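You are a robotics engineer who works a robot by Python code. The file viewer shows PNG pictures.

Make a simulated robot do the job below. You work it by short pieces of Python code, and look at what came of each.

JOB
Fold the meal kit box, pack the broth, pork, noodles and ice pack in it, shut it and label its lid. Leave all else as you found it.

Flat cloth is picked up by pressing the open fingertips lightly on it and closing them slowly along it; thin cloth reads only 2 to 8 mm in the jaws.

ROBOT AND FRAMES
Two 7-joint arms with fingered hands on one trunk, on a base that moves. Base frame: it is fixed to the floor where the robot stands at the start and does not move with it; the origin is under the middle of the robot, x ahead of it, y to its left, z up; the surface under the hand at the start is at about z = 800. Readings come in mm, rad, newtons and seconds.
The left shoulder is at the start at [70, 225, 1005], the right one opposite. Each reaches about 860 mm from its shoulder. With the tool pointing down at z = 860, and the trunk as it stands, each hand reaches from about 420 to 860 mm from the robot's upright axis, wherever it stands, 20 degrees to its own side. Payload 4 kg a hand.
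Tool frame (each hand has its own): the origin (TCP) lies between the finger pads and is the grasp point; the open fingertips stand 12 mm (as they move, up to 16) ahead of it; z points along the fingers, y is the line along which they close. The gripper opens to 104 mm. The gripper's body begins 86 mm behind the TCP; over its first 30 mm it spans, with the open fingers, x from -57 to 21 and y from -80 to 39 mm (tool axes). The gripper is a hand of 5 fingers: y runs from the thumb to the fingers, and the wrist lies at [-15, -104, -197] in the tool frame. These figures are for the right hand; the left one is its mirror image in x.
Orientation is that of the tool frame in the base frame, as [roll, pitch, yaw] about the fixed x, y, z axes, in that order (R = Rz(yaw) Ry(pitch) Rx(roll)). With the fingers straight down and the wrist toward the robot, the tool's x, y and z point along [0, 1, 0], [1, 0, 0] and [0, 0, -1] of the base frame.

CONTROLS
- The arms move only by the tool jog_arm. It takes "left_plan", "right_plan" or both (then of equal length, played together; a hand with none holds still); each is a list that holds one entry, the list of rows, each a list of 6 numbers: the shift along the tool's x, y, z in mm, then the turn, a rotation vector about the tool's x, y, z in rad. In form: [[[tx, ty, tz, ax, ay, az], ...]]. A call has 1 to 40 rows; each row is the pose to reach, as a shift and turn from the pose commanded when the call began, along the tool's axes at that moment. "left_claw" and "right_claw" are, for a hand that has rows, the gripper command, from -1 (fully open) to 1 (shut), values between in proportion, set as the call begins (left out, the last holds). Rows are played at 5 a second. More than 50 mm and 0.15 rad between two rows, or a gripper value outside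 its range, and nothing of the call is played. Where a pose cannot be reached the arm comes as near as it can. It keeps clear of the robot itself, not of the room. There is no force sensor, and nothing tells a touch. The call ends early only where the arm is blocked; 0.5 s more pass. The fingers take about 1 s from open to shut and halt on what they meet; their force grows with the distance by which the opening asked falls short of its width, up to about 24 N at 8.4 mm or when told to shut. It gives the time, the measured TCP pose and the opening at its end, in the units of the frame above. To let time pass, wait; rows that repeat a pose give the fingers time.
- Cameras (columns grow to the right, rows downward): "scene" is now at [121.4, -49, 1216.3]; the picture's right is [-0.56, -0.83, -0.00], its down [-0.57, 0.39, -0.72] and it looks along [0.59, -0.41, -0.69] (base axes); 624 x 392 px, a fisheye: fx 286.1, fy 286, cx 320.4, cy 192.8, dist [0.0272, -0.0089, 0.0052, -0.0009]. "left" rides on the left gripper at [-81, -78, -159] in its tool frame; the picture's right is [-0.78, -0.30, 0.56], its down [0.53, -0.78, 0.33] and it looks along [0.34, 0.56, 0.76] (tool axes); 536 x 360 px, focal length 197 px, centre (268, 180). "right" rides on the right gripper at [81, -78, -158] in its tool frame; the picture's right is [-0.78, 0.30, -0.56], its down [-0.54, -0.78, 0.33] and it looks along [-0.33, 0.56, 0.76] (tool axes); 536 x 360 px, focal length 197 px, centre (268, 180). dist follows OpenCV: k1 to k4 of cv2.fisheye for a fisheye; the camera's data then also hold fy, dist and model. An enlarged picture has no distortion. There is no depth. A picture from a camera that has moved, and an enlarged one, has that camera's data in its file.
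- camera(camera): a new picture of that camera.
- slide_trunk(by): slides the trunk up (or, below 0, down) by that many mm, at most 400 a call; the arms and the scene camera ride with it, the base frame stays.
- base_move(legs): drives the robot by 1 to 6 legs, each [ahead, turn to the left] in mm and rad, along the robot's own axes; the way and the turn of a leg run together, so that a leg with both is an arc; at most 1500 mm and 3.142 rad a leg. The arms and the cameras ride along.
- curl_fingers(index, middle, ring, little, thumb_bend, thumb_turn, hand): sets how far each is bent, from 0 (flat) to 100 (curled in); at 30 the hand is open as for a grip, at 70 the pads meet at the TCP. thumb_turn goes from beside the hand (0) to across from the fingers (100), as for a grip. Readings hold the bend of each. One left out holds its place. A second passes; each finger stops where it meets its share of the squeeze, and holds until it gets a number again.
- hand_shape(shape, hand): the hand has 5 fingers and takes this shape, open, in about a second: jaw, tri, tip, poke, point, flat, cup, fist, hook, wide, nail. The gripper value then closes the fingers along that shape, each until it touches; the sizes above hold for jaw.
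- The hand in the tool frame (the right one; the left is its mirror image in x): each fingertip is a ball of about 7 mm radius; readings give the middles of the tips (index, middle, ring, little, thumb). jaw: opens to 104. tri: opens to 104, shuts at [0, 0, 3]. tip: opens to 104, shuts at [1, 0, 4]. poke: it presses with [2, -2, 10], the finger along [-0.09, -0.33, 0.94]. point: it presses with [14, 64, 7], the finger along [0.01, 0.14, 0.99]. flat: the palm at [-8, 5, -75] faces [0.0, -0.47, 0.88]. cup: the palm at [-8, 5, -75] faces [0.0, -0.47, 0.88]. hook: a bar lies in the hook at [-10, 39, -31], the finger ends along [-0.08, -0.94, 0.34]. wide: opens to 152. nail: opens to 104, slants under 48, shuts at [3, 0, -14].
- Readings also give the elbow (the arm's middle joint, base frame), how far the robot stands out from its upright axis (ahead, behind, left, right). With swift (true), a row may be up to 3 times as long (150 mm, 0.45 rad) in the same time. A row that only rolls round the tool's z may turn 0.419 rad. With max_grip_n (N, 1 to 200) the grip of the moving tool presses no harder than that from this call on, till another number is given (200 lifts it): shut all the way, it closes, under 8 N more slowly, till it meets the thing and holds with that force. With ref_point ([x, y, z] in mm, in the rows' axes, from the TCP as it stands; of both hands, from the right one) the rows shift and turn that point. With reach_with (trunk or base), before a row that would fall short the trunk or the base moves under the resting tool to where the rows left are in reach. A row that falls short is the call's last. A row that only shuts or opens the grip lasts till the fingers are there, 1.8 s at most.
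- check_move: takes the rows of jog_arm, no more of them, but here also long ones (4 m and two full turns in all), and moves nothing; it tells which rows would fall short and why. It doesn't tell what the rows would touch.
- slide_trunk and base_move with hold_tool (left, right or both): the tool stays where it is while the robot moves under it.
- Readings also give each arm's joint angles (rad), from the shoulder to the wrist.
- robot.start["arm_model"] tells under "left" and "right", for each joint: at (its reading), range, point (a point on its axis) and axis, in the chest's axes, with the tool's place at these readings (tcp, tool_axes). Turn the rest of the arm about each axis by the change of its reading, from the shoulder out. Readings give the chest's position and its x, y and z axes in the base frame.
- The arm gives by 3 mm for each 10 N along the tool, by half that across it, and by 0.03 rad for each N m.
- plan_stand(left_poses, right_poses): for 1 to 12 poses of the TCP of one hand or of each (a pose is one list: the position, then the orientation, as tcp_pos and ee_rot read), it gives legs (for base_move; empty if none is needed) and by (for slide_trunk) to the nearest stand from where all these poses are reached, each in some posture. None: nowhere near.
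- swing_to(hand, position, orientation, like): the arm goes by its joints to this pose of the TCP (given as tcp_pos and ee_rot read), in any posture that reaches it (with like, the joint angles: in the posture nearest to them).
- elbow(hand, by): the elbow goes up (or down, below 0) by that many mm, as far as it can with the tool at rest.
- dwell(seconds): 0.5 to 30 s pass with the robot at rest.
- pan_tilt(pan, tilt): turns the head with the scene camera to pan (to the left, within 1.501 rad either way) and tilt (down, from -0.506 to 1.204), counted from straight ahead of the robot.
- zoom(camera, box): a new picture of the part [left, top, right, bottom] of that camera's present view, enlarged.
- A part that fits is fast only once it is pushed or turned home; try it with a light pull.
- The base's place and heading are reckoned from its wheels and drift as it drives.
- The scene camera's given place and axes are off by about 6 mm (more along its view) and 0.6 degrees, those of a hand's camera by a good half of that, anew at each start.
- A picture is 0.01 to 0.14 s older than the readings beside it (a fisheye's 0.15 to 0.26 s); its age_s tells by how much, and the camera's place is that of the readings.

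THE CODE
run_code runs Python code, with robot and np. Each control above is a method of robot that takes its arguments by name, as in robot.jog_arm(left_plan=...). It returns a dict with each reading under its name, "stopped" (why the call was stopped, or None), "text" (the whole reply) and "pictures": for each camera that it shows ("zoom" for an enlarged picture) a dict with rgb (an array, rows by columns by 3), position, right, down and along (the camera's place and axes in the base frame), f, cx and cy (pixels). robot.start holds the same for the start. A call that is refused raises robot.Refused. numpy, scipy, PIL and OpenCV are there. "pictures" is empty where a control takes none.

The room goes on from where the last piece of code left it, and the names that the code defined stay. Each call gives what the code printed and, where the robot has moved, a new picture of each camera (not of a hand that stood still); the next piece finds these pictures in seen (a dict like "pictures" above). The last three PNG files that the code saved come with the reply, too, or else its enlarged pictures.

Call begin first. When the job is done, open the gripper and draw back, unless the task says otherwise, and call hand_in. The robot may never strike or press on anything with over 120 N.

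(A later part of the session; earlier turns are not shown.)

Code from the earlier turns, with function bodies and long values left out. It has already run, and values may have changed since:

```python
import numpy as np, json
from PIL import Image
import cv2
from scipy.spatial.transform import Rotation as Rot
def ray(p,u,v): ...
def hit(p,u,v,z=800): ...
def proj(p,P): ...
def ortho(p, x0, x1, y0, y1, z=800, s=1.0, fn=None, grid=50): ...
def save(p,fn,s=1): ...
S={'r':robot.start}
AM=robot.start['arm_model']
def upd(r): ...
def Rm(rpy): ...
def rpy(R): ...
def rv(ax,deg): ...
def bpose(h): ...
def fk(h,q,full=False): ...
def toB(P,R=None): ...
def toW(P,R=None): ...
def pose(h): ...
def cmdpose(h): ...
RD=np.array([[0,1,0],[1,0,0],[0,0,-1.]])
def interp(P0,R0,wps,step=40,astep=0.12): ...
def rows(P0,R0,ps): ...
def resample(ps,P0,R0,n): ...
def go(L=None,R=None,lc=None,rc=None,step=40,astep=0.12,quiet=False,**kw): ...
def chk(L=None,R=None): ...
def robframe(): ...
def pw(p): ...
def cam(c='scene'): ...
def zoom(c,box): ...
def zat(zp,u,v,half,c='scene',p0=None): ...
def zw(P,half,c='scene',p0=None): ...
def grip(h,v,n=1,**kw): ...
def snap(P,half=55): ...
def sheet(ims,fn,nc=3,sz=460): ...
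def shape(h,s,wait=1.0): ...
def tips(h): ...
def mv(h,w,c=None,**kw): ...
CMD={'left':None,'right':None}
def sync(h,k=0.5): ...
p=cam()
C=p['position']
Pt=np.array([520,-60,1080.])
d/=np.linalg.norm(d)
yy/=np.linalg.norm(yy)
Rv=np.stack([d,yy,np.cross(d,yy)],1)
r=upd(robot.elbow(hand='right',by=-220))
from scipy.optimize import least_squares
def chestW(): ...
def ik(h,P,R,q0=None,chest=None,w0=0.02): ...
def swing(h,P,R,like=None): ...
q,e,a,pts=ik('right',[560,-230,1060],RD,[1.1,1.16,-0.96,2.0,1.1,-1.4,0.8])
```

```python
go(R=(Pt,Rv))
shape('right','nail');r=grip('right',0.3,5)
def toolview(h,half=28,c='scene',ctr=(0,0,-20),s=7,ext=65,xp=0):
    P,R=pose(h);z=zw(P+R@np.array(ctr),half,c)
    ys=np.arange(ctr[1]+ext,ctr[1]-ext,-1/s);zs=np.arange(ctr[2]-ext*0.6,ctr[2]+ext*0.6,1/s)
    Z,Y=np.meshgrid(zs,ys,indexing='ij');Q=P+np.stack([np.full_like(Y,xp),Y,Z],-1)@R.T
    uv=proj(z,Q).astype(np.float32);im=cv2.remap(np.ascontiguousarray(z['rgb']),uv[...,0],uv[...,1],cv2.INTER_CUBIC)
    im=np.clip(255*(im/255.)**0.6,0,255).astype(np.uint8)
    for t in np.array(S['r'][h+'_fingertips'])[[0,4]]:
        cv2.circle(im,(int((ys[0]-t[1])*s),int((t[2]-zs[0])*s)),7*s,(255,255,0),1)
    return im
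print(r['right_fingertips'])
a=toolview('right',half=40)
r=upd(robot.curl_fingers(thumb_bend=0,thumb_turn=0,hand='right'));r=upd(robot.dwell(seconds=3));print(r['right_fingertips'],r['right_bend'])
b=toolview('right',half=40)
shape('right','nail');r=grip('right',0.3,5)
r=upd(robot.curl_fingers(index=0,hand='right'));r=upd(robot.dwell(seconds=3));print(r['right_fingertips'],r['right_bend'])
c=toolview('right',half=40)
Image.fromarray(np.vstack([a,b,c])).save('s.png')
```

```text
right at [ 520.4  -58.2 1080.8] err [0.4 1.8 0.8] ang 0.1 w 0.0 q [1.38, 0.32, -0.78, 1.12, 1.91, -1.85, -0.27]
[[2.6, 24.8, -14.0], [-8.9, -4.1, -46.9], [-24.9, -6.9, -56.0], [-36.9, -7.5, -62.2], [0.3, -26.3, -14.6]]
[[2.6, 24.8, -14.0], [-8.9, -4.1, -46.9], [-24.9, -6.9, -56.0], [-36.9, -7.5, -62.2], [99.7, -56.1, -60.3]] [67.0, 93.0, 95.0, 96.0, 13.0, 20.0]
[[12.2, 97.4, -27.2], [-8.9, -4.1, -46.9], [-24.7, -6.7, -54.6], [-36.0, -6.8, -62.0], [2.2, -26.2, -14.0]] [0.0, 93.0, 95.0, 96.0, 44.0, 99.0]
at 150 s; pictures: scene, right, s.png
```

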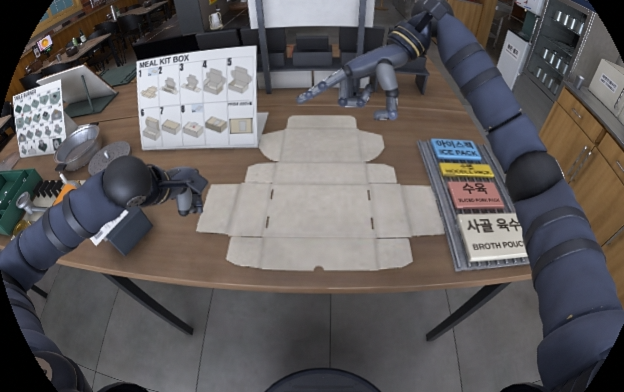

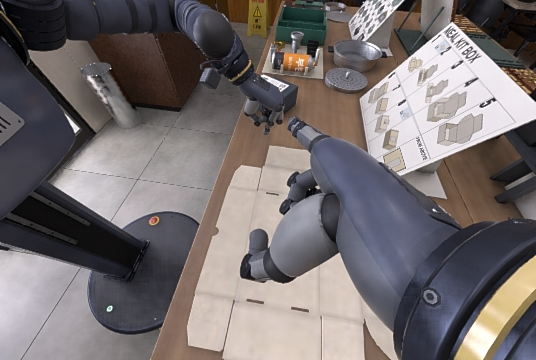

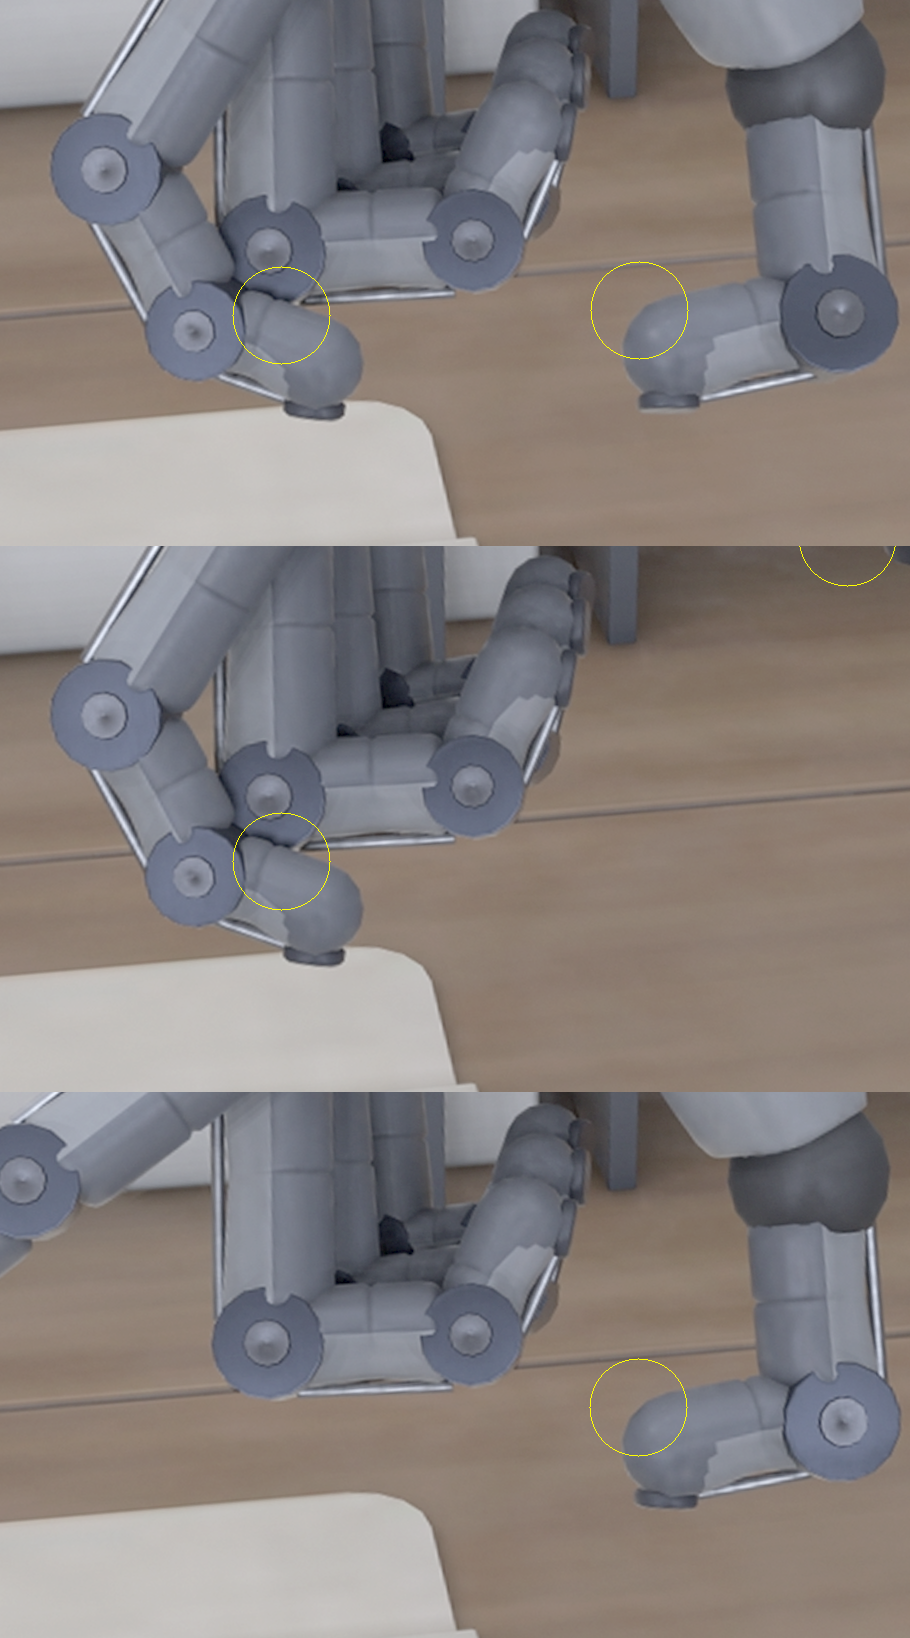

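```python
def crop_at(z,P,ext=20,s=10):
    # view resampled on a plane through P, normal to the line of sight
    d=np.asarray(P,float)-z['position'];d/=np.linalg.norm(d)
    ex=z['right']-d*(z['right']@d);ex/=np.linalg.norm(ex);ey=np.cross(d,ex)
    a=np.arange(-ext,ext,1/s);B,A=np.meshgrid(a,a,indexing='ij')
    Q=P+A[...,None]*ex+B[...,None]*ey;uv=proj(z,Q).astype(np.float32)
    im=cv2.remap(np.ascontiguousarray(z['rgb']),uv[...,0],uv[...,1],cv2.INTER_CUBIC)
    return im,ex,ey
cal=[];ims=[]
Rs=rv([0,0,1],80)@RD
for Pq in [[470,-60,1100],[650,-60,1000],[480,-120,880],[760,-120,890],[560,130,900],[560,-330,960]]:
    go(R=(Pq,Rs),quiet=True);sync('right')
    T=tips('right')[0];p=cam();z=zw(T,26,p0=p)
    im,ex,ey=crop_at(z,T);im=np.clip(255*(im/255.)**0.7,0,255).astype(np.uint8)
    for k in range(0,400,50): cv2.line(im,(k,0),(k,8),(255,255,0),1);cv2.line(im,(0,k),(8,k),(255,255,0),1)
    cv2.circle(im,(200,200),70,(255,255,0),1)
    cal.append((T,p,ex,ey));ims.append(im)
sheet(ims,'s.png',3,400)
```

```text
right at [ 714.  -120.5  889.8] err [-46.   -0.5  -0.2] ang 0.1 w 110.3 q [1.43, 0.09, -0.87, 0.22, 1.5, -1.41, -1.36]
right at [535.4 130.4 901.7] err [-24.6   0.4   1.7] ang 0.3 w 110.3 q [1.16, 0.07, -1.08, 1.35, 1.23, -1.27, -0.31]
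right at [ 548.1 -331.7  957.6] err [-11.9  -1.7  -2.4] ang 0.2 w 110.3 q [1.06, 0.95, -0.69, 1.38, 1.77, -1.64, -1.03]
at 163 s; pictures: scene, right, s.png
```

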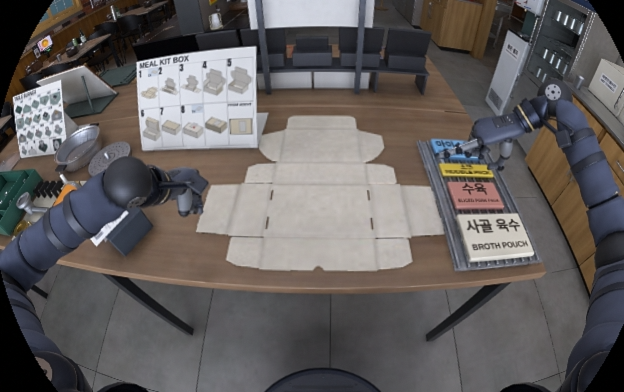

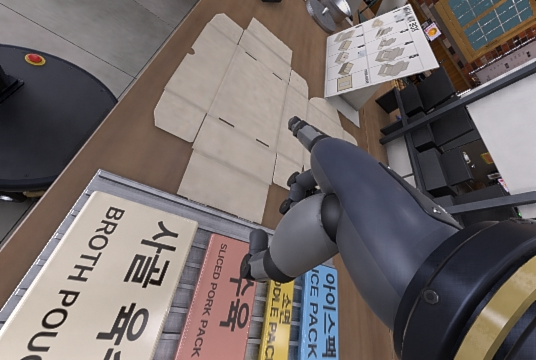

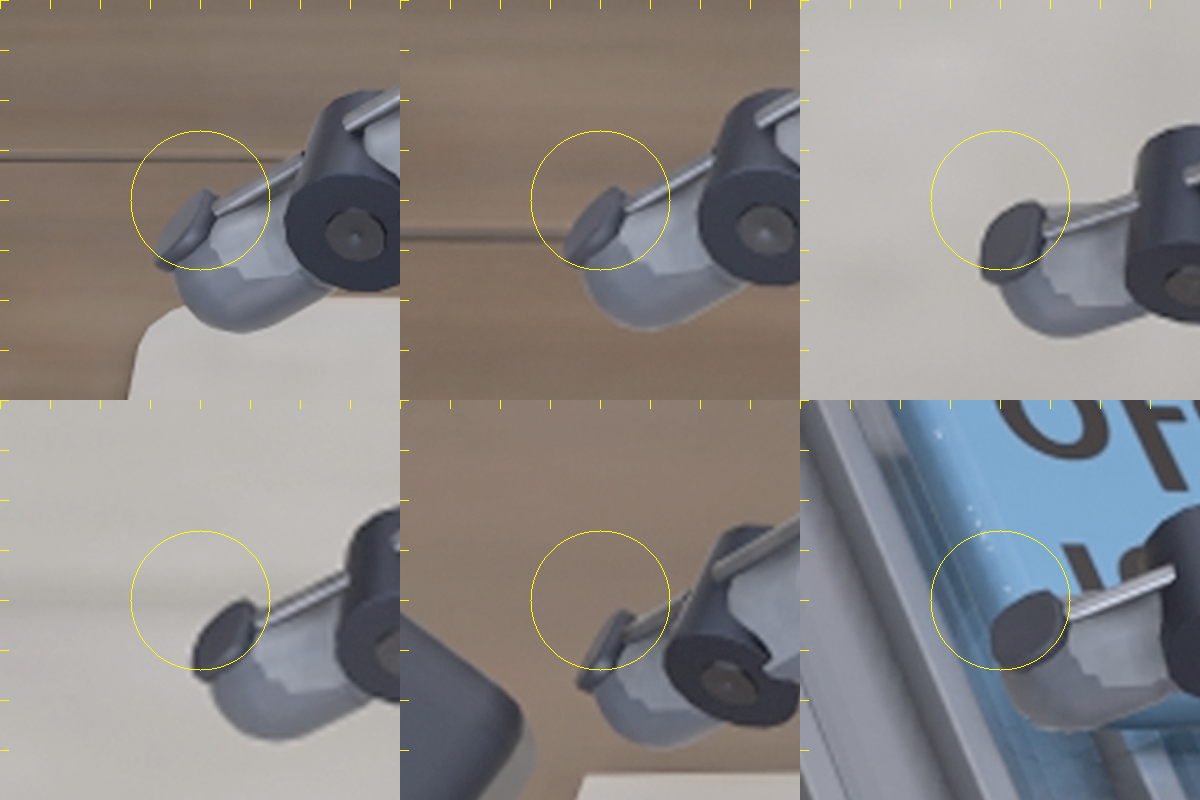

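```python
offs=[(4.0,6.5),(4.9,6.3),(6.4,7.0),(7.6,7.4),(6.2,8.0),(6.6,6.4)]
def corr(p,x,ref=None):
    # correction x (3 mm, 3 rad) in the axes of the camera 'ref'
    ref=ref or p
    A=np.stack([ref['right'],ref['down'],ref['along']],1);Rw=A@Rot.from_rotvec(x[3:]).as_matrix()@A.T
    q=dict(p);q['position']=p['position']+A@x[:3]
    for k in ('right','down','along'): q[k]=Rw@p[k]
    return q
def res(x):
    o=[]
    for (T,p,ex,ey),(a,b) in zip(cal,offs):
        uv=proj(p,T+a*ex+b*ey);D=np.linalg.norm(T-p['position'])
        o+=list((proj(corr(p,x),T)-uv)*D/286/0.8)
    return np.r_[o,x[:3]/6,x[3:]/0.01]
s=least_squares(res,np.zeros(6));CAL={'scene':s.x,'left':np.zeros(6),'right':np.zeros(6)};print(s.x[:3],np.degrees(s.x[3:]).round(2).tolist(),res(s.x))
LAST={}
def cam(c='scene'):
    p=pw(robot.camera(camera=c)['pictures'][c]);LAST[c]=p;return corr(p,CAL[c])
def zoom(c,box):
    z=pw(robot.zoom(camera=c,box=[int(b) for b in box])['pictures']['zoom']);return corr(z,CAL[c],LAST[c])
CMD['right']=None
go(R=([520,-330,1000],RD),L=([520,380,1000],RD))
p=cam();z=zw([640,0,800],150,p0=p)
ortho(z,330,1000,-380,380,z=802.5,s=1.6,fn='a.png',grid=50)
```

```text
[-1.  -5.3  0.9] [0.18, -0.52, 0.14] [ 0.  -0.2  1.   0.9 -0.3  0.2 -0.7 -0.3 -0.2 -0.2  0.2 -0.5 -0.2 -0.9  0.1  0.3 -0.9  0.2]
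left at [ 520.6  378.7 1001.2] err [ 0.6 -1.3  1.2] ang 0.2 w 0.0 q [1.08, 1.32, -0.79, 1.96, 1.22, -1.35, 0.58]
right at [ 521.2 -328.6 1000.3] err [1.2 1.4 0.3] ang 0.4 w 110.3 q [1.02, 1.19, -0.7, 2.04, 1.12, -1.47, 0.7]
at 167 s; pictures: scene, right, left, a.png
```

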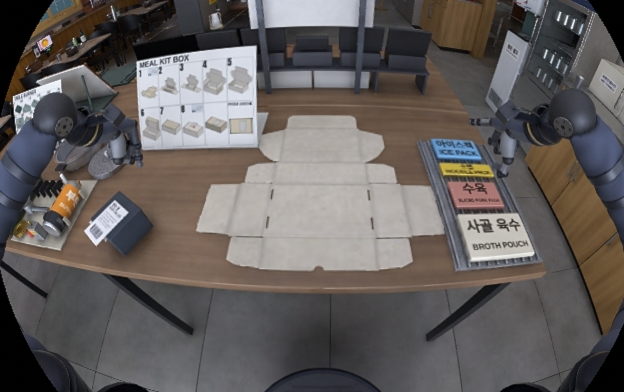

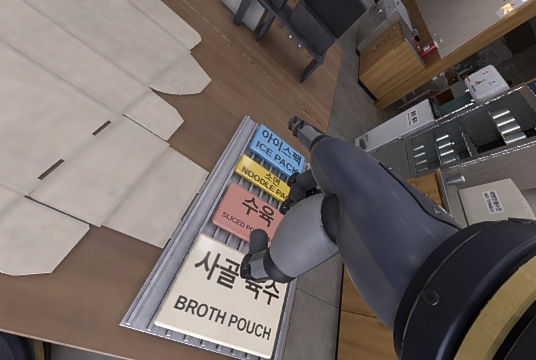

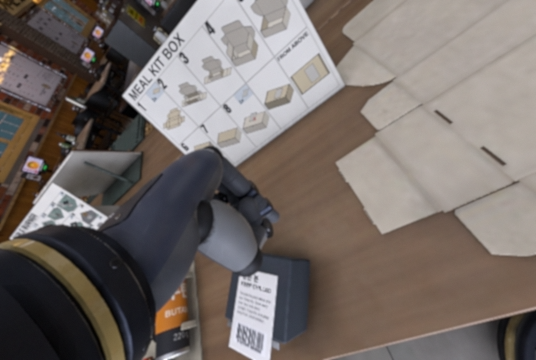

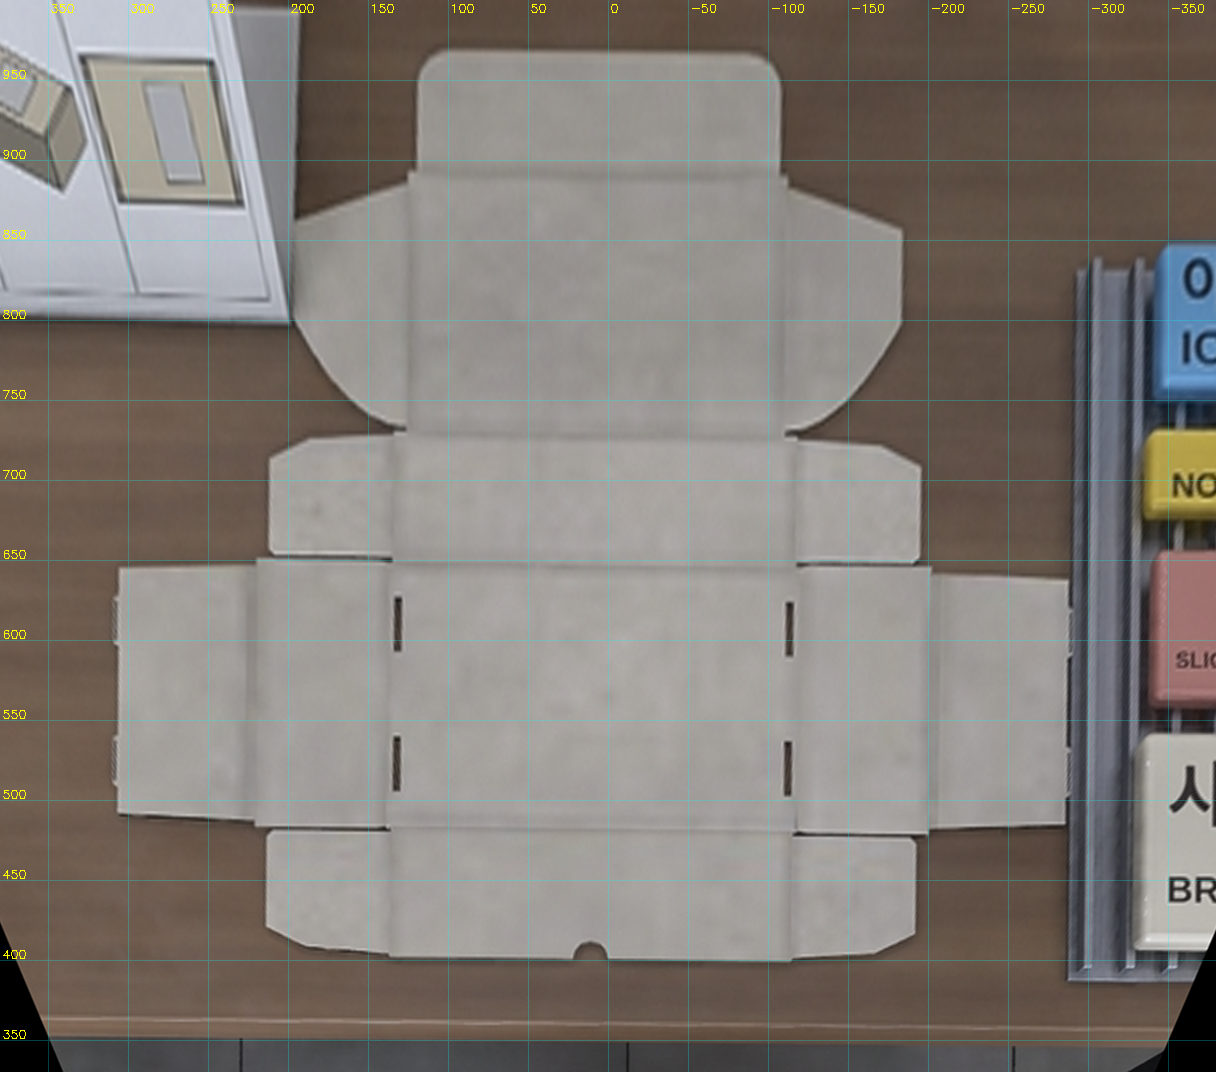

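```python
_go=go
def go(L=None,R=None,free=False,**kw):
    r=_go(L=L,R=R,**kw)
    t=r['text']
    if 'short' in t or 'back' in t.split('\n')[0]:
        print('TEXT:',[l for l in t.split('\n') if 'short' in l or 'back' in l])
        for h,w in (('left',L),('right',R)):
            if w is not None and (h in ' '.join(l for l in t.split('\n') if 'short' in l) or True) and np.linalg.norm(pose(h)[0]-cmdpose(h)[0])>9: CMD[h]=None
    elif free:
        for h,w in (('left',L),('right',R)):
            if w is not None: sync(h,0.4)
    return r
shape('right','poke',2.5)
go(L=([565,180,860],RD),R=([565,-160,860],RD),free=True)
go(L=([565,180,825],RD),R=([565,-160,825],RD),free=True)
go(L=([565,180,818],RD),R=([565,-160,818],RD),free=True)
print(tips('left')[0],tips('right')[0])
go(L=([565,180,810.5],RD),R=([565,-160,810.5],RD),step=4)
go(L=([535,185,810.5],RD),R=([535,-155,810.5],RD),step=8)
```

```text
left at [565.5 180.5 861. ] err [0.5 0.5 1. ] ang 0.1 w 0.0 q [0.97, 0.77, -1.05, 1.93, 0.65, -1.42, 0.99]
right at [ 562.7 -158.4  857.7] err [-2.3  1.6 -2.3] ang 0.1 w 0.1 q [0.92, 0.7, -1.01, 1.92, 0.6, -1.47, 0.99]
left at [563.  180.5 826.7] err [-2.   0.5  1.7] ang 0.1 w 0.0 q [0.92, 0.77, -1.1, 1.9, 0.6, -1.35, 1.02]
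right at [ 563.  -159.1  823.5] err [-2.   0.9 -1.5] ang 0.1 w 0.1 q [0.87, 0.7, -1.03, 1.88, 0.55, -1.4, 1.0]
left at [566.3 178.9 819. ] err [ 1.3 -1.1  1. ] ang 0.2 w 0.0 q [0.91, 0.76, -1.1, 1.88, 0.58, -1.33, 1.02]
right at [ 564.1 -160.3  817.6] err [-0.9 -0.3 -0.4] ang 0.4 w 0.1 q [0.86, 0.69, -1.04, 1.88, 0.53, -1.39, 1.0]
[565.7 177.  815.9] [ 564.8 -158.6  814.7]
left at [566.6 179.6 812.6] err [ 1.6 -0.4  2.1] ang 0.4 w 0.0 q [0.9, 0.76, -1.1, 1.87, 0.57, -1.31, 1.02]
right at [ 566.6 -160.9  814.7] err [ 1.6 -0.9  4.2] ang 0.3 w 0.1 q [0.85, 0.69, -1.04, 1.87, 0.53, -1.37, 1.0]
left at [538.  184.3 814.5] err [ 3.  -0.7  4. ] ang 0.7 w 0.0 q [0.86, 0.82, -1.1, 1.99, 0.54, -1.34, 1.07]
right at [ 537.4 -155.6  813.8] err [ 2.4 -0.6  3.3] ang 0.4 w 0.1 q [0.83, 0.72, -1.06, 1.98, 0.5, -1.41, 1.06]
at 177 s; pictures: scene, right, left
```

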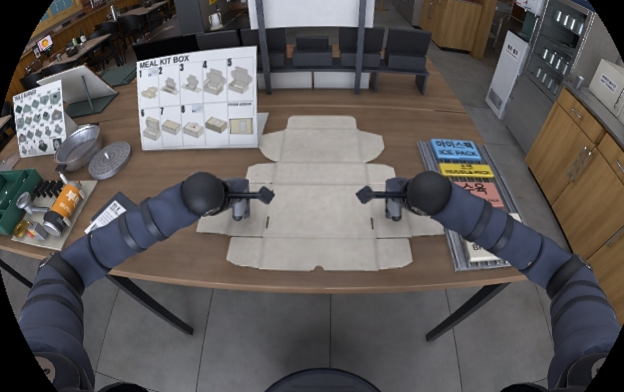

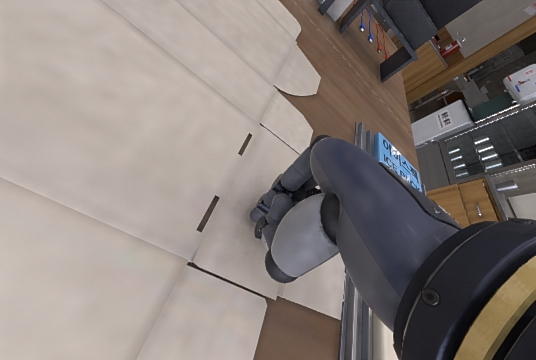

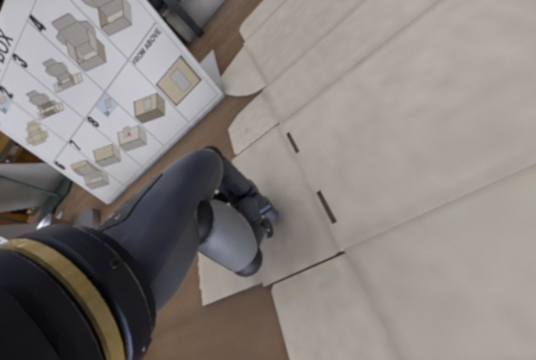

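```python
go(L=([560,165,850],RD),R=([560,-145,850],RD),free=True)
shape('right','jaw',0);shape('left','jaw',2)
go(L=([565,165,822],RD),R=([565,-145,822],RD),lc=-1,rc=-1,free=True)
print(tips('left'),tips('right'))
go(L=([565,165,810],RD),R=([565,-145,810],RD),step=4)
print(tips('left'),tips('right'))
go(L=([535,168,810],RD),R=([535,-142,810],RD),step=8)
```

```text
left at [560.1 164.2 849.9] err [ 0.1 -0.8 -0.1] ang 0.2 w 0.0 q [0.97, 0.74, -1.1, 1.93, 0.62, -1.42, 1.04]
right at [ 560.8 -144.6  851.4] err [0.8 0.4 1.4] ang 0.3 w 0.1 q [0.92, 0.66, -1.03, 1.92, 0.58, -1.49, 1.01]
left at [564.7 165.9 822.8] err [-0.3  0.9  0.8] ang 0.2 w 102.8 q [0.93, 0.73, -1.12, 1.88, 0.57, -1.36, 1.04]
right at [ 565.3 -144.2  821.9] err [ 0.3  0.8 -0.1] ang 0.2 w 95.9 q [0.88, 0.65, -1.05, 1.87, 0.53, -1.42, 1.01]
[[621.5 159.9 820. ]
 [623.9 177.8 818.5]
 [624.2 193.3 822.5]
 [621.2 209.3 841.9]
 [506.  165.6 820.9]] [[ 623.2 -138.6  818.9]
 [ 623.6 -155.4  817.3]
 [ 624.3 -171.7  821.3]
 [ 619.3 -186.5  839.5]
 [ 504.5 -144.7  819.4]]
left at [565.5 163.3 813.4] err [ 0.5 -1.7  3.4] ang 0.8 w 102.5 q [0.91, 0.72, -1.12, 1.87, 0.55, -1.34, 1.05]
right at [ 566.3 -144.6  813.3] err [1.3 0.4 3.3] ang 0.8 w 95.9 q [0.87, 0.66, -1.07, 1.86, 0.5, -1.39, 1.02]
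[[622.4 157.3 811.3]
 [624.5 174.3 810.9]
 [625.1 190.7 813.7]
 [621.9 206.7 833. ]
 [506.9 163.  810.9]] [[ 624.2 -138.9  811.4]
 [ 625.7 -155.5  810.6]
 [ 625.4 -172.   813.7]
 [ 620.  -186.7  831.8]
 [ 505.5 -145.1  809.7]]
left at [537.7 167.1 813.1] err [ 2.7 -0.9  3.1] ang 1.1 w 98.1 q [0.87, 0.78, -1.12, 1.99, 0.52, -1.37, 1.09]
right at [ 537.2 -141.9  812.8] err [2.2 0.1 2.8] ang 1.0 w 96.5 q [0.83, 0.69, -1.07, 1.97, 0.47, -1.43, 1.08]
at 187 s; pictures: scene, right, left
```

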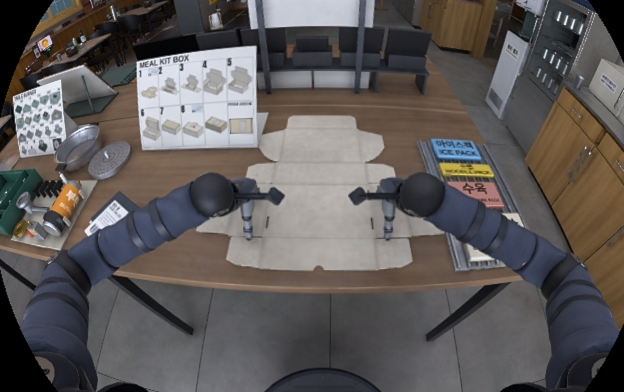

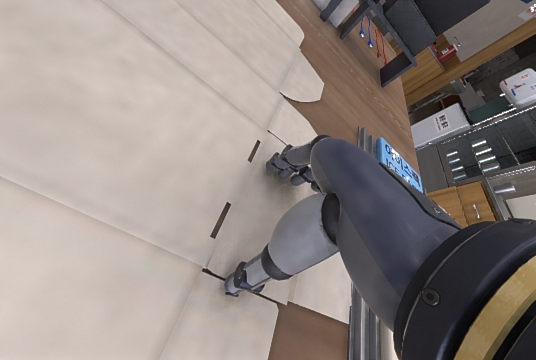

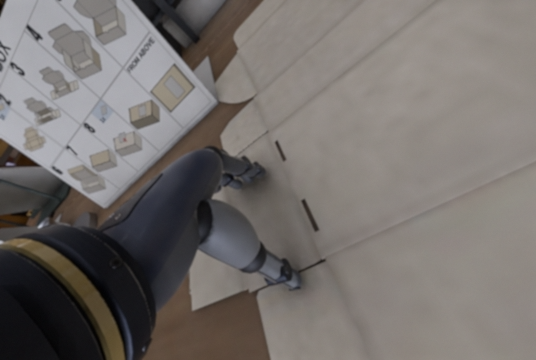

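```python
go(L=([520,165,850],RD),R=([520,-145,850],RD),free=True)
shape('right','flat',0);shape('left','flat',2.5)
print(S['r']['left_fingertips'],S['r']['right_fingertips'])
def tcp_for(h,tip,R,i=0): return np.asarray(tip,float)-R@np.array(S['r'][h+'_fingertips'][i])
def both_tip(tl,tr,Rl=RD,Rr=RD,i=1,**kw):
    return go(L=(tcp_for('left',tl,Rl,i),Rl),R=(tcp_for('right',tr,Rr,i),Rr),**kw)
both_tip([600,180,822],[600,-160,822],free=True)
PL=tcp_for('left',[600,180,806],RD,1);PR=tcp_for('right',[600,-160,806],RD,1)
go(L=(PL,RD),R=(PR,RD),step=4)
print(tips('left'),tips('right'))
go(L=(PL+[-30,3,0],RD),R=(PR+[-30,3,0],RD),step=8)
print(tips('left')[1],tips('right')[1])
```

```text
left at [519.7 165.  848.9] err [-0.3  0.  -1.1] ang 0.3 w 102.8 q [0.92, 0.8, -1.1, 2.08, 0.59, -1.47, 1.11]
right at [ 519.2 -144.3  849. ] err [-0.8  0.7 -1. ] ang 0.2 w 96.4 q [0.87, 0.72, -1.03, 2.07, 0.55, -1.54, 1.08]
[[-10.9, 93.9, -21.5], [11.5, 106.1, -19.3], [33.6, 98.1, -23.9], [54.9, 73.3, -33.2], [-41.1, 56.1, -47.0]] [[11.1, 93.3, -20.6], [-9.8, 107.5, -21.0], [-32.4, 96.0, -24.4], [-55.4, 76.0, -36.6], [36.8, 58.7, -47.2]]
left at [495.4 168.6 803.2] err [1.5 0.1 0.5] ang 0.3 w 0.2 q [0.81, 0.83, -1.14, 2.12, 0.47, -1.4, 1.17]
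right at [ 492.2 -150.6  802.7] err [-0.3 -0.4  1.7] ang 0.3 w 0.1 q [0.76, 0.77, -1.1, 2.11, 0.44, -1.46, 1.15]
left at [493.1 168.7 787.8] err [-0.8  0.2  1.1] ang 0.3 w 0.2 q [0.78, 0.83, -1.15, 2.09, 0.44, -1.38, 1.18]
right at [ 494.5 -150.9  785.5] err [ 2.  -0.7  0.5] ang 0.8 w 0.1 q [0.73, 0.77, -1.11, 2.09, 0.39, -1.41, 1.16]
[[589.1 156.4 812.5]
 [600.2 179.7 809.1]
 [591.  202.5 812.2]
 [567.  224.  821.6]
 [548.8 128.  834.9]] [[ 588.4 -139.7  808.8]
 [ 601.  -162.2  808. ]
 [ 590.1 -183.3  811.2]
 [ 570.  -206.3  823.1]
 [ 550.3 -110.4  833. ]]
left at [464.2 171.2 787.7] err [ 0.3 -0.3  1. ] ang 0.4 w 0.2 q [0.73, 0.87, -1.16, 2.19, 0.4, -1.4, 1.22]
right at [ 465.6 -146.7  786.5] err [3.1 0.5 1.5] ang 0.7 w 0.1 q [0.69, 0.79, -1.12, 2.18, 0.35, -1.46, 1.2]
[570.6 182.  807.6] [ 572.1 -158.1  808.8]
at 198 s; pictures: scene, right, left
```

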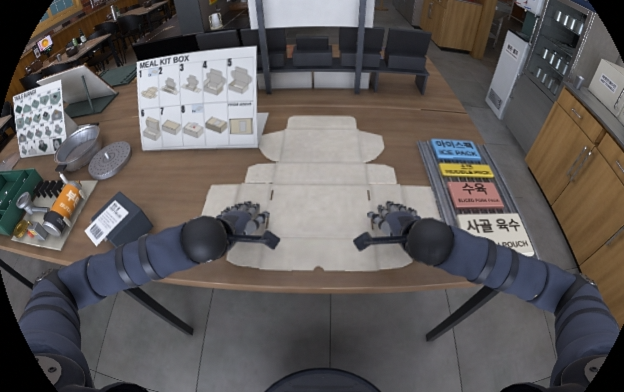

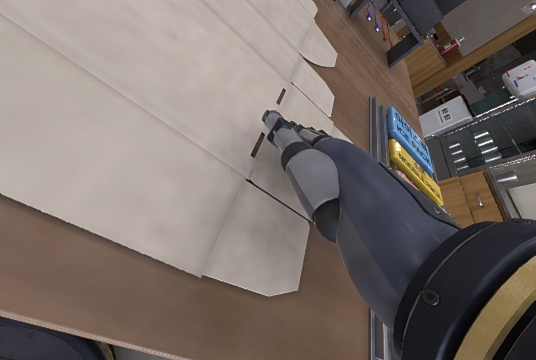

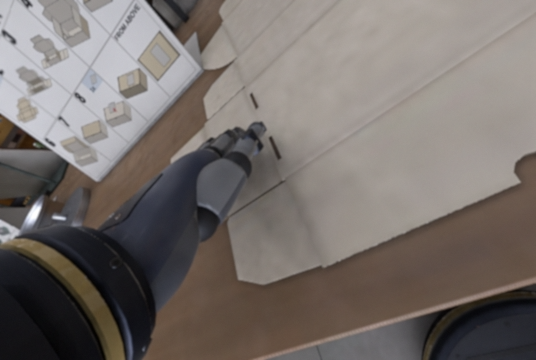

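```python
def lidcheck():
    z=zw([850,0,800],60);im=ortho(z,700,1000,-150,150,z=802,s=3,grid=0)
    g=im.astype(float).mean(2);col=g[:,430:470].mean(1);k=np.argmax(np.diff(col[:600]));row=g[150:200].mean(0)
    return 1000-k/3,150-np.argmax(np.diff(row))/3
print(lidcheck())
go(L=(PL+[0,0,10],RD),R=(PR+[0,0,10],RD),step=15)
go(L=(PL+[0,0,-5],RD),R=(PR+[0,0,-5],RD),step=5)
print(tips('left'),tips('right'))
go(L=(PL+[-30,3,-5],RD),R=(PR+[-30,3,-5],RD),step=8)
print(tips('left')[1],tips('right')[1]);print(lidcheck())
```

```text
(np.float64(967.3333333333334), np.float64(119.0))
left at [493.9 169.6 795.8] err [ 0.   1.1 -0.9] ang 0.2 w 0.2 q [0.8, 0.83, -1.15, 2.1, 0.47, -1.39, 1.17]
right at [ 493.5 -149.7  794.2] err [ 1.   0.5 -0.8] ang 0.1 w 0.1 q [0.74, 0.76, -1.09, 2.09, 0.42, -1.44, 1.14]
left at [494.5 168.3 784.4] err [ 0.6 -0.2  2.7] ang 0.9 w 0.2 q [0.77, 0.83, -1.16, 2.09, 0.42, -1.36, 1.18]
right at [ 495.7 -149.4  784.5] err [3.2 0.8 4.5] ang 1.5 w 0.1 q [0.71, 0.76, -1.1, 2.08, 0.37, -1.4, 1.15]
[[590.  156.9 810.3]
 [602.8 179.5 808.2]
 [592.1 202.  809.8]
 [570.7 223.1 822.7]
 [549.7 127.5 832. ]] [[ 590.3 -138.6  808.7]
 [ 602.5 -159.9  810.2]
 [ 591.9 -182.8  810.8]
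 [ 570.7 -204.8  823.1]
 [ 551.  -108.9  832.6]]
left at [466.1 171.7 784. ] err [2.2 0.2 2.3] ang 1.0 w 0.2 q [0.73, 0.87, -1.16, 2.18, 0.38, -1.39, 1.22]
right at [ 466.4 -148.1  783. ] err [ 3.9 -0.9  3. ] ang 1.3 w 96.2 q [0.69, 0.78, -1.13, 2.17, 0.33, -1.46, 1.2]
[574.4 182.7 808. ] [ 574.6 -157.7  806.8]
(np.float64(952.3333333333334), np.float64(118.33333333333333))
at 202 s; pictures: scene, right, left, 209_zoom.png, 214_zoom.png
```

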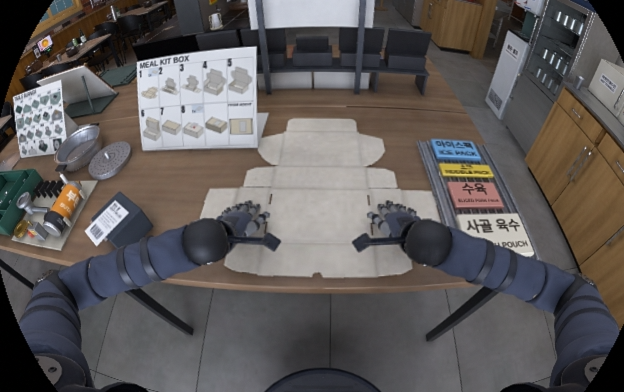

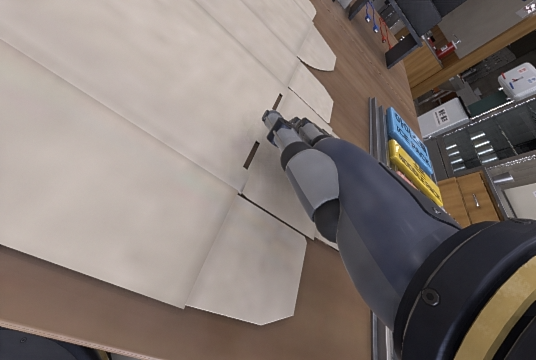

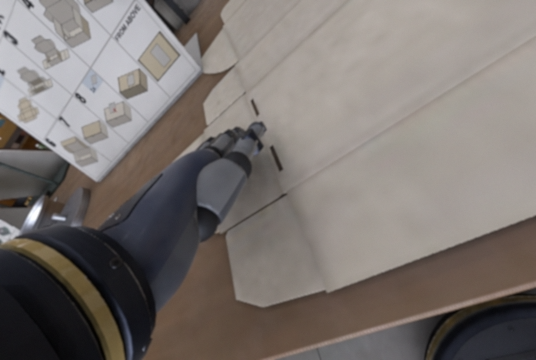

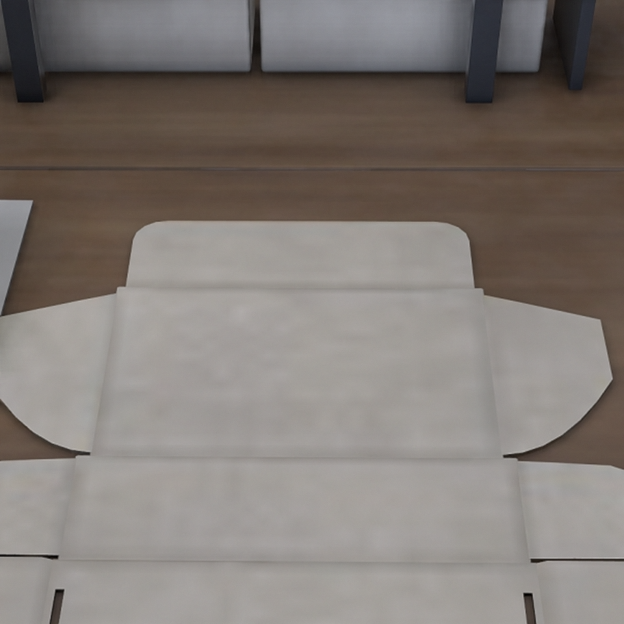

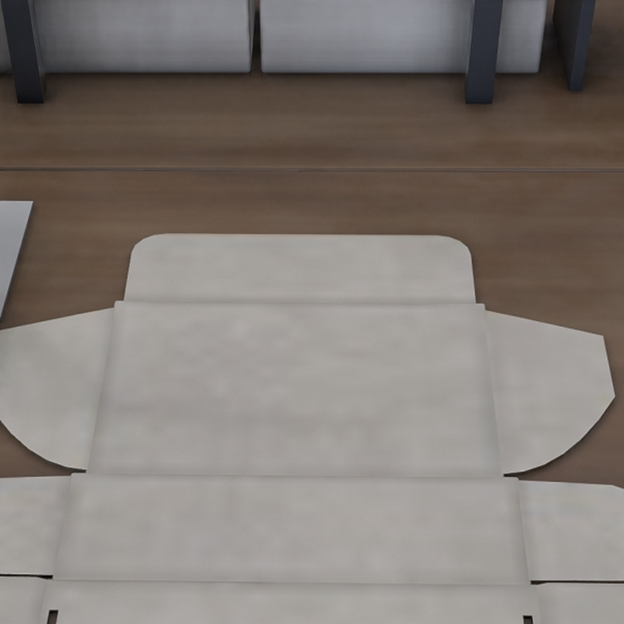

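```python
def stroke(x0,dx,dy=0,yl=0,yr=0,dz=-6,step=8):
    a=np.array([x0-600,yl,0]);b=np.array([x0-600,yr,0])
    P,R=cmdpose('left');Q,_=cmdpose('right')
    go(L=[(np.r_[P[:2],PL[2]+12],RD),(PL+a+[0,0,12],RD)],R=[(np.r_[Q[:2],PR[2]+12],RD),(PR+b+[0,0,12],RD)],step=20,quiet=True)
    go(L=(PL+a+[0,0,dz],RD),R=(PR+b+[0,0,dz],RD),step=6,quiet=True)
    go(L=(PL+a+[dx,dy,dz],RD),R=(PR+b+[dx,dy,dz],RD),step=step)
    print(tips('left')[1],tips('right')[1])
stroke(620,-60,10,dz=-7);print(lidcheck())
```

```text
right at [ 515.5 -149.5  781.6] err [3.  0.7 3.6] ang 1.6 w 96.2 q [0.74, 0.73, -1.09, 2.01, 0.38, -1.39, 1.12]
left at [456.8 176.5 784.9] err [ 2.9 -2.   5.2] ang 1.4 w 0.2 q [0.7, 0.9, -1.16, 2.22, 0.36, -1.38, 1.23]
right at [ 457.9 -140.9  781.9] err [ 5.4 -0.7  3.9] ang 1.9 w 96.2 q [0.67, 0.77, -1.14, 2.2, 0.29, -1.48, 1.22]
[563.3 188.  807.4] [ 565.4 -150.6  806.4]
(np.float64(895.0), np.float64(-29.0))
at 207 s; pictures: scene, right, left, 220_zoom.png
```

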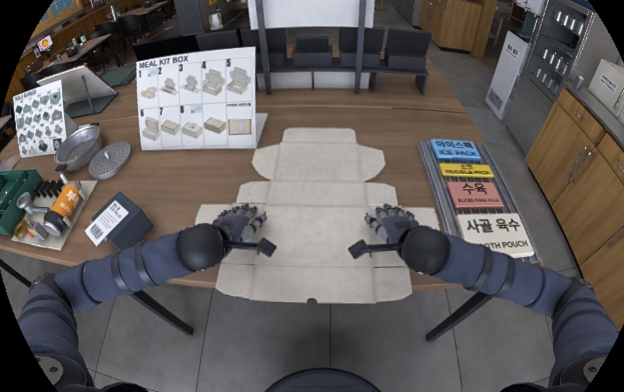

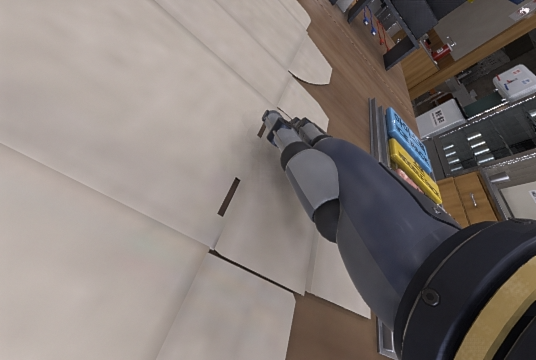

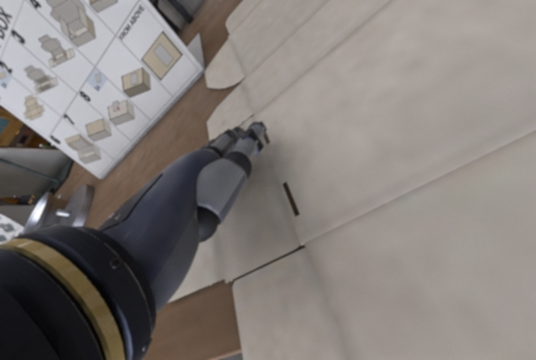

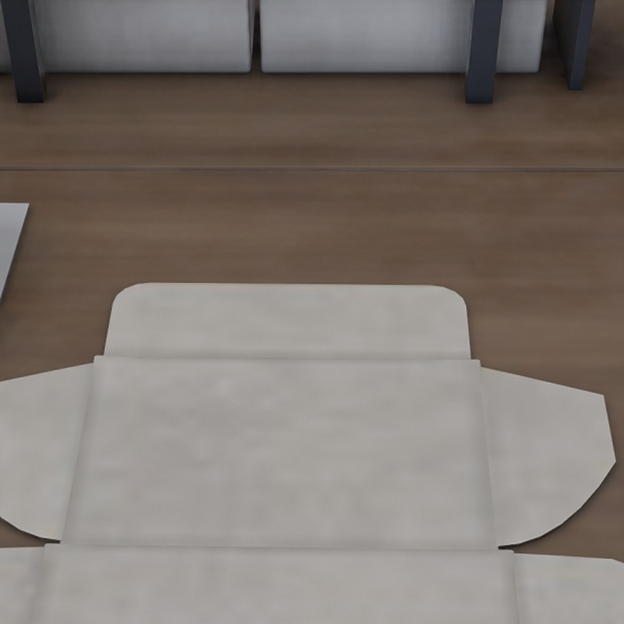

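```python
P,_=cmdpose('left');Q,_=cmdpose('right')
go(L=(P+[-30,25,0],RD),R=(Q+[-30,25,0],RD),step=8)
go(L=[(P+[-30,25,30],RD),([470,300,950],RD)],R=[(Q+[-30,25,30],RD),([470,-280,950],RD)],free=True)
r=upd(robot.base_move(legs=[[-100,0]]));CMD={'left':None,'right':None}
print(toW(np.r_[r['robot x, y, heading'][:2],0]),r['robot x, y, heading'])
p=cam();z=zw([540,40,800],140,p0=p)
ortho(z,250,920,-340,420,z=801,s=1.5,fn='a.png',grid=50)
```

```text
left at [425.5 202.1 783.7] err [ 1.6 -1.4  4. ] ang 1.5 w 0.2 q [0.66, 1.03, -1.18, 2.32, 0.33, -1.33, 1.28]
right at [ 427.9 -116.5  784.1] err [ 5.4 -1.3  6.1] ang 2.4 w 96.2 q [0.64, 0.71, -1.18, 2.27, 0.2, -1.6, 1.28]
left at [468.6 298.9 949.9] err [-1.4 -1.1 -0.1] ang 0.1 w 0.2 q [0.97, 1.31, -0.86, 2.27, 1.03, -1.36, 0.91]
right at [ 471.5 -280.8  950.3] err [ 1.5 -0.8  0.3] ang 0.4 w 96.2 q [0.88, 1.21, -0.74, 2.28, 0.98, -1.46, 0.91]
[-102.3    2.5    0. ] [1179.6, 375.3, -1.954]
at 212 s; pictures: scene, right, left, a.png
```

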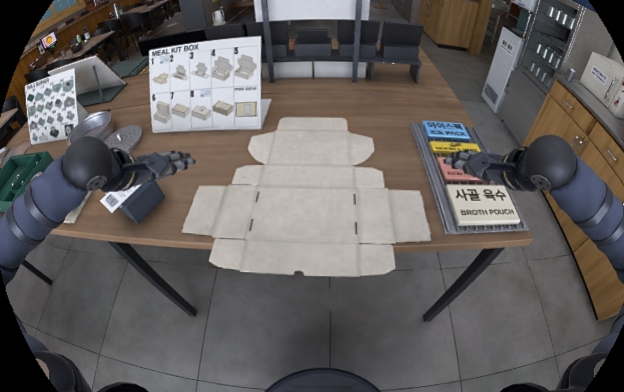

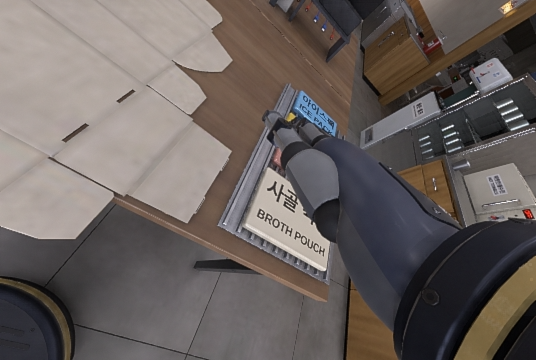

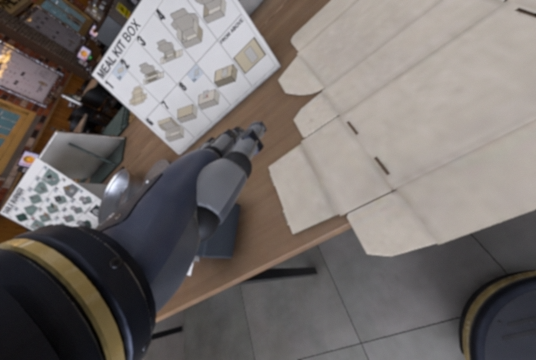

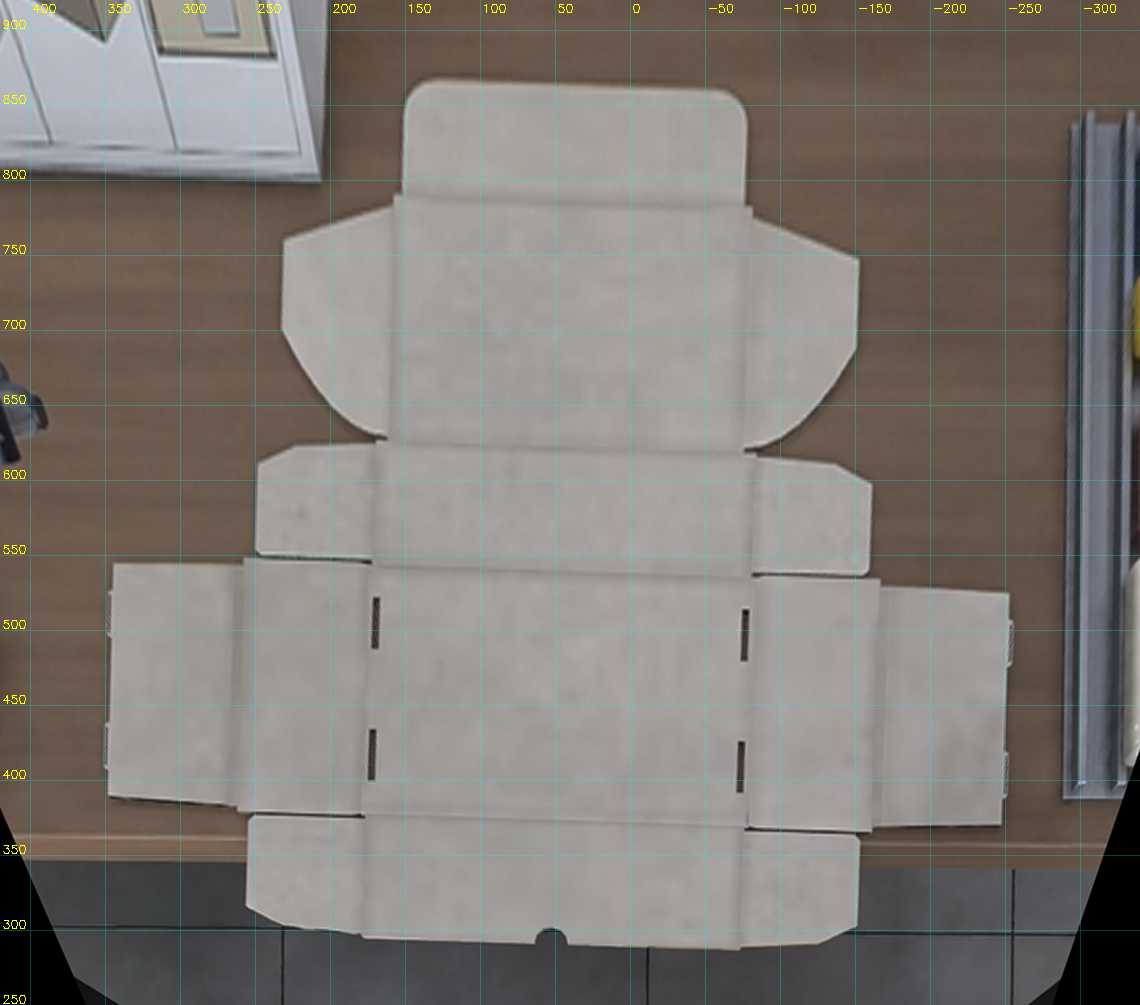

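```python
BX={'c':np.array([457,48.2,800.5]),'yaw':-1.8}
def BR(): return rv([0,0,1],BX['yaw'])
def bp(a,b=None,z=None):
    v=np.array([a,b,z],float) if b is not None else np.asarray(a,float)
    return BX['c']+v@BR().T
def ib(P): return (np.asarray(P,float)-BX['c'])@BR()
def T_(t=(0,0,0),R=np.eye(3)):
    M=np.eye(4);M[:3,:3]=R;M[:3,3]=t;return M
ANG=dict(F=0,B=0,L=0,T=0,FL=0,FR=0,BL=0,BR=0,DL=0,DR=0,SL=0,SR=0,RL=0,RR=0,IL=0,IR=0)
def panels(A=None):
    A={**ANG,**(A or {})};out={}
    def add(n,M,pts): out[n]=(M,np.array([list(p)+[0] for p in pts],float)@M[:3,:3].T+M[:3,3])
    add('base',T_(),[(-82,-128.5),(82,-128.5),(82,128.5),(-82,128.5)])
    MF=T_((-82,0,0),rv([0,1,0],A['F']));add('F',MF,[(0,-125.5),(-81.5,-125.5),(-81.5,125.5),(0,125.5)])
    MB=T_((82,0,0),rv([0,1,0],-A['B']));add('B',MB,[(0,-125.5),(81.5,-125.5),(81.5,125.5),(0,125.5)])
    ML=MB@T_((81.5,0,0),rv([0,1,0],-A['L']));add('L',ML,[(0,-118),(163,-118),(163,118),(0,118)])
    MT=ML@T_((163,0,0),rv([0,1,0],-A['T']));add('T',MT,[(0,-113),(60,-113),(73,-107),(78,-95),(78,95),(73,107),(60,113),(0,113)])
    for s,n in ((1,'L'),(-1,'R')):
        e=[(3,0),(3,74),(7,78),(63,78),(76,53),(79,0)]
        add('F'+n,MF@T_((0,s*125.5,0),rv([1,0,0],s*A['F'+n])),[(-x,s*y) for x,y in e])
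        add('B'+n,MB@T_((0,s*125.5,0),rv([1,0,0],s*A['B'+n])),[(x,s*y) for x,y in e])
        add('D'+n,ML@T_((0,s*118,0),rv([1,0,0],s*A['D'+n])),[(x,s*y) for x,y in [(3,0),(6,13),(20,35),(42,54),(72,72),(130,72),(156,0)]])
        MS=T_((0,s*128.5,0),rv([1,0,0],s*A['S'+n]));add('S'+n,MS,[(-84,0),(-84,s*82),(84,s*82),(84,0)])
        MR=MS@T_((0,s*82,0),rv([1,0,0],s*A['R'+n]));add('R'+n,MR,[(-80,0),(-80,s*6.5),(80,s*6.5),(80,0)])
        MI=MR@T_((0,s*6.5,0),rv([1,0,0],s*A['I'+n]));add('I'+n,MI,[(-80,0),(-77,s*80),(77,s*80),(80,0)])
    return out
def overlay(z,A=None,only=None,sc=1.5,col=(255,0,0),pts=None):
    im=cv2.resize(z['rgb'],None,fx=sc,fy=sc,interpolation=cv2.INTER_CUBIC)
    for n,(M,P) in panels(A).items():
        if only is not None and n not in only: continue
        Q=np.vstack([np.linspace(P[i],P[(i+1)%len(P)],8) for i in range(len(P))])
        uv=(proj(z,bp(Q))+0.0)*sc
        cv2.polylines(im,[np.round(uv*16).astype(np.int32)],True,col,1,cv2.LINE_AA,4)
    for P in (pts if pts is not None else []):
        uv=proj(z,P)*sc;cv2.circle(im,(int(uv[0]),int(uv[1])),4,(0,255,0),1)
    return im
def show(im,fn='a.png'): Image.fromarray(im).save(fn)
show(overlay(z))
def HR(h,yaw=0,tilt=0,roll=0):
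    # yaw: about world z (relative to the box), tilt: fingers swing forward, roll: about the hand's forward direction
    return rv([0,0,1],yaw+BX['yaw'])@rv([1,0,0],roll)@rv([0,1,0],-tilt)@RD
def hook(h):
    shape(h,'nail',1.5);grip(h,0.3,5)
    upd(robot.curl_fingers(index=0,middle=0,ring=0,little=0,hand=h));r=upd(robot.dwell(seconds=4));print(r[h+'_fingertips'])
hook('right');shape('left','poke',2.5)
def ikpath(h,wps,q0=None):
    q=q0
    for P,R in wps:
        q,e,a,pts=ik(h,P,R,q);print(np.round(P).tolist(),np.round(q,2).tolist(),'e %.1f %.1f'%(e,a),'elb',np.round(pts[3]).tolist(),'wr',np.round(pts[5]).tolist())
def fwp(th,b=-30,r=69,yaw=20,off=9):
    t=np.radians(th);u=np.array([-np.cos(t),0,np.sin(t)]);n=np.array([-np.sin(t),0,-np.cos(t)])
    R=HR('right',yaw,np.interp(th,[0,120],[15,0]));return tcp_for('right',bp(np.array([-82,b,0])+r*u+off*n),R,4),R
ikpath('right',[fwp(t) for t in (-10,45,90,130)])
RLh=HR('left',-70,0);ikpath('left',[(tcp_for('left',bp(10,70,8),RLh),RLh)])
```

```text
[[12.1, 95.9, -25.1], [-9.9, 100.5, -14.7], [-31.8, 91.1, -18.1], [-53.0, 75.1, -35.0], [2.3, -25.9, -14.6]]
[336.0, 30.0, 772.0] [0.61, 0.4, -1.34, 2.09, -0.12, -1.39, 1.14] e 0.0 0.0 elb [154.0, -335.0, 884.0] wr [196.0, -32.0, 936.0]
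[346.0, 29.0, 833.0] [0.74, 0.35, -1.22, 2.14, 0.14, -1.58, 1.04] e 0.0 0.0 elb [190.0, -318.0, 906.0] wr [223.0, -27.0, 1010.0]
[391.0, 27.0, 857.0] [0.85, 0.3, -1.1, 1.99, 0.36, -1.6, 0.93] e 0.0 0.0 elb [218.0, -304.0, 931.0] wr [285.0, -24.0, 1047.0]
[437.0, 26.0, 845.0] [0.89, 0.26, -1.07, 1.79, 0.45, -1.51, 0.84] e 0.0 0.0 elb [230.0, -293.0, 942.0] wr [342.0, -21.0, 1042.0]
[471.0, 120.0, 811.0] [0.92, 0.61, -0.96, 1.49, 1.4, -1.17, -0.63] e 0.0 0.0 elb [201.0, 403.0, 977.0] wr [453.0, 224.0, 1008.0]
at 227 s; pictures: scene, right, a.png
```

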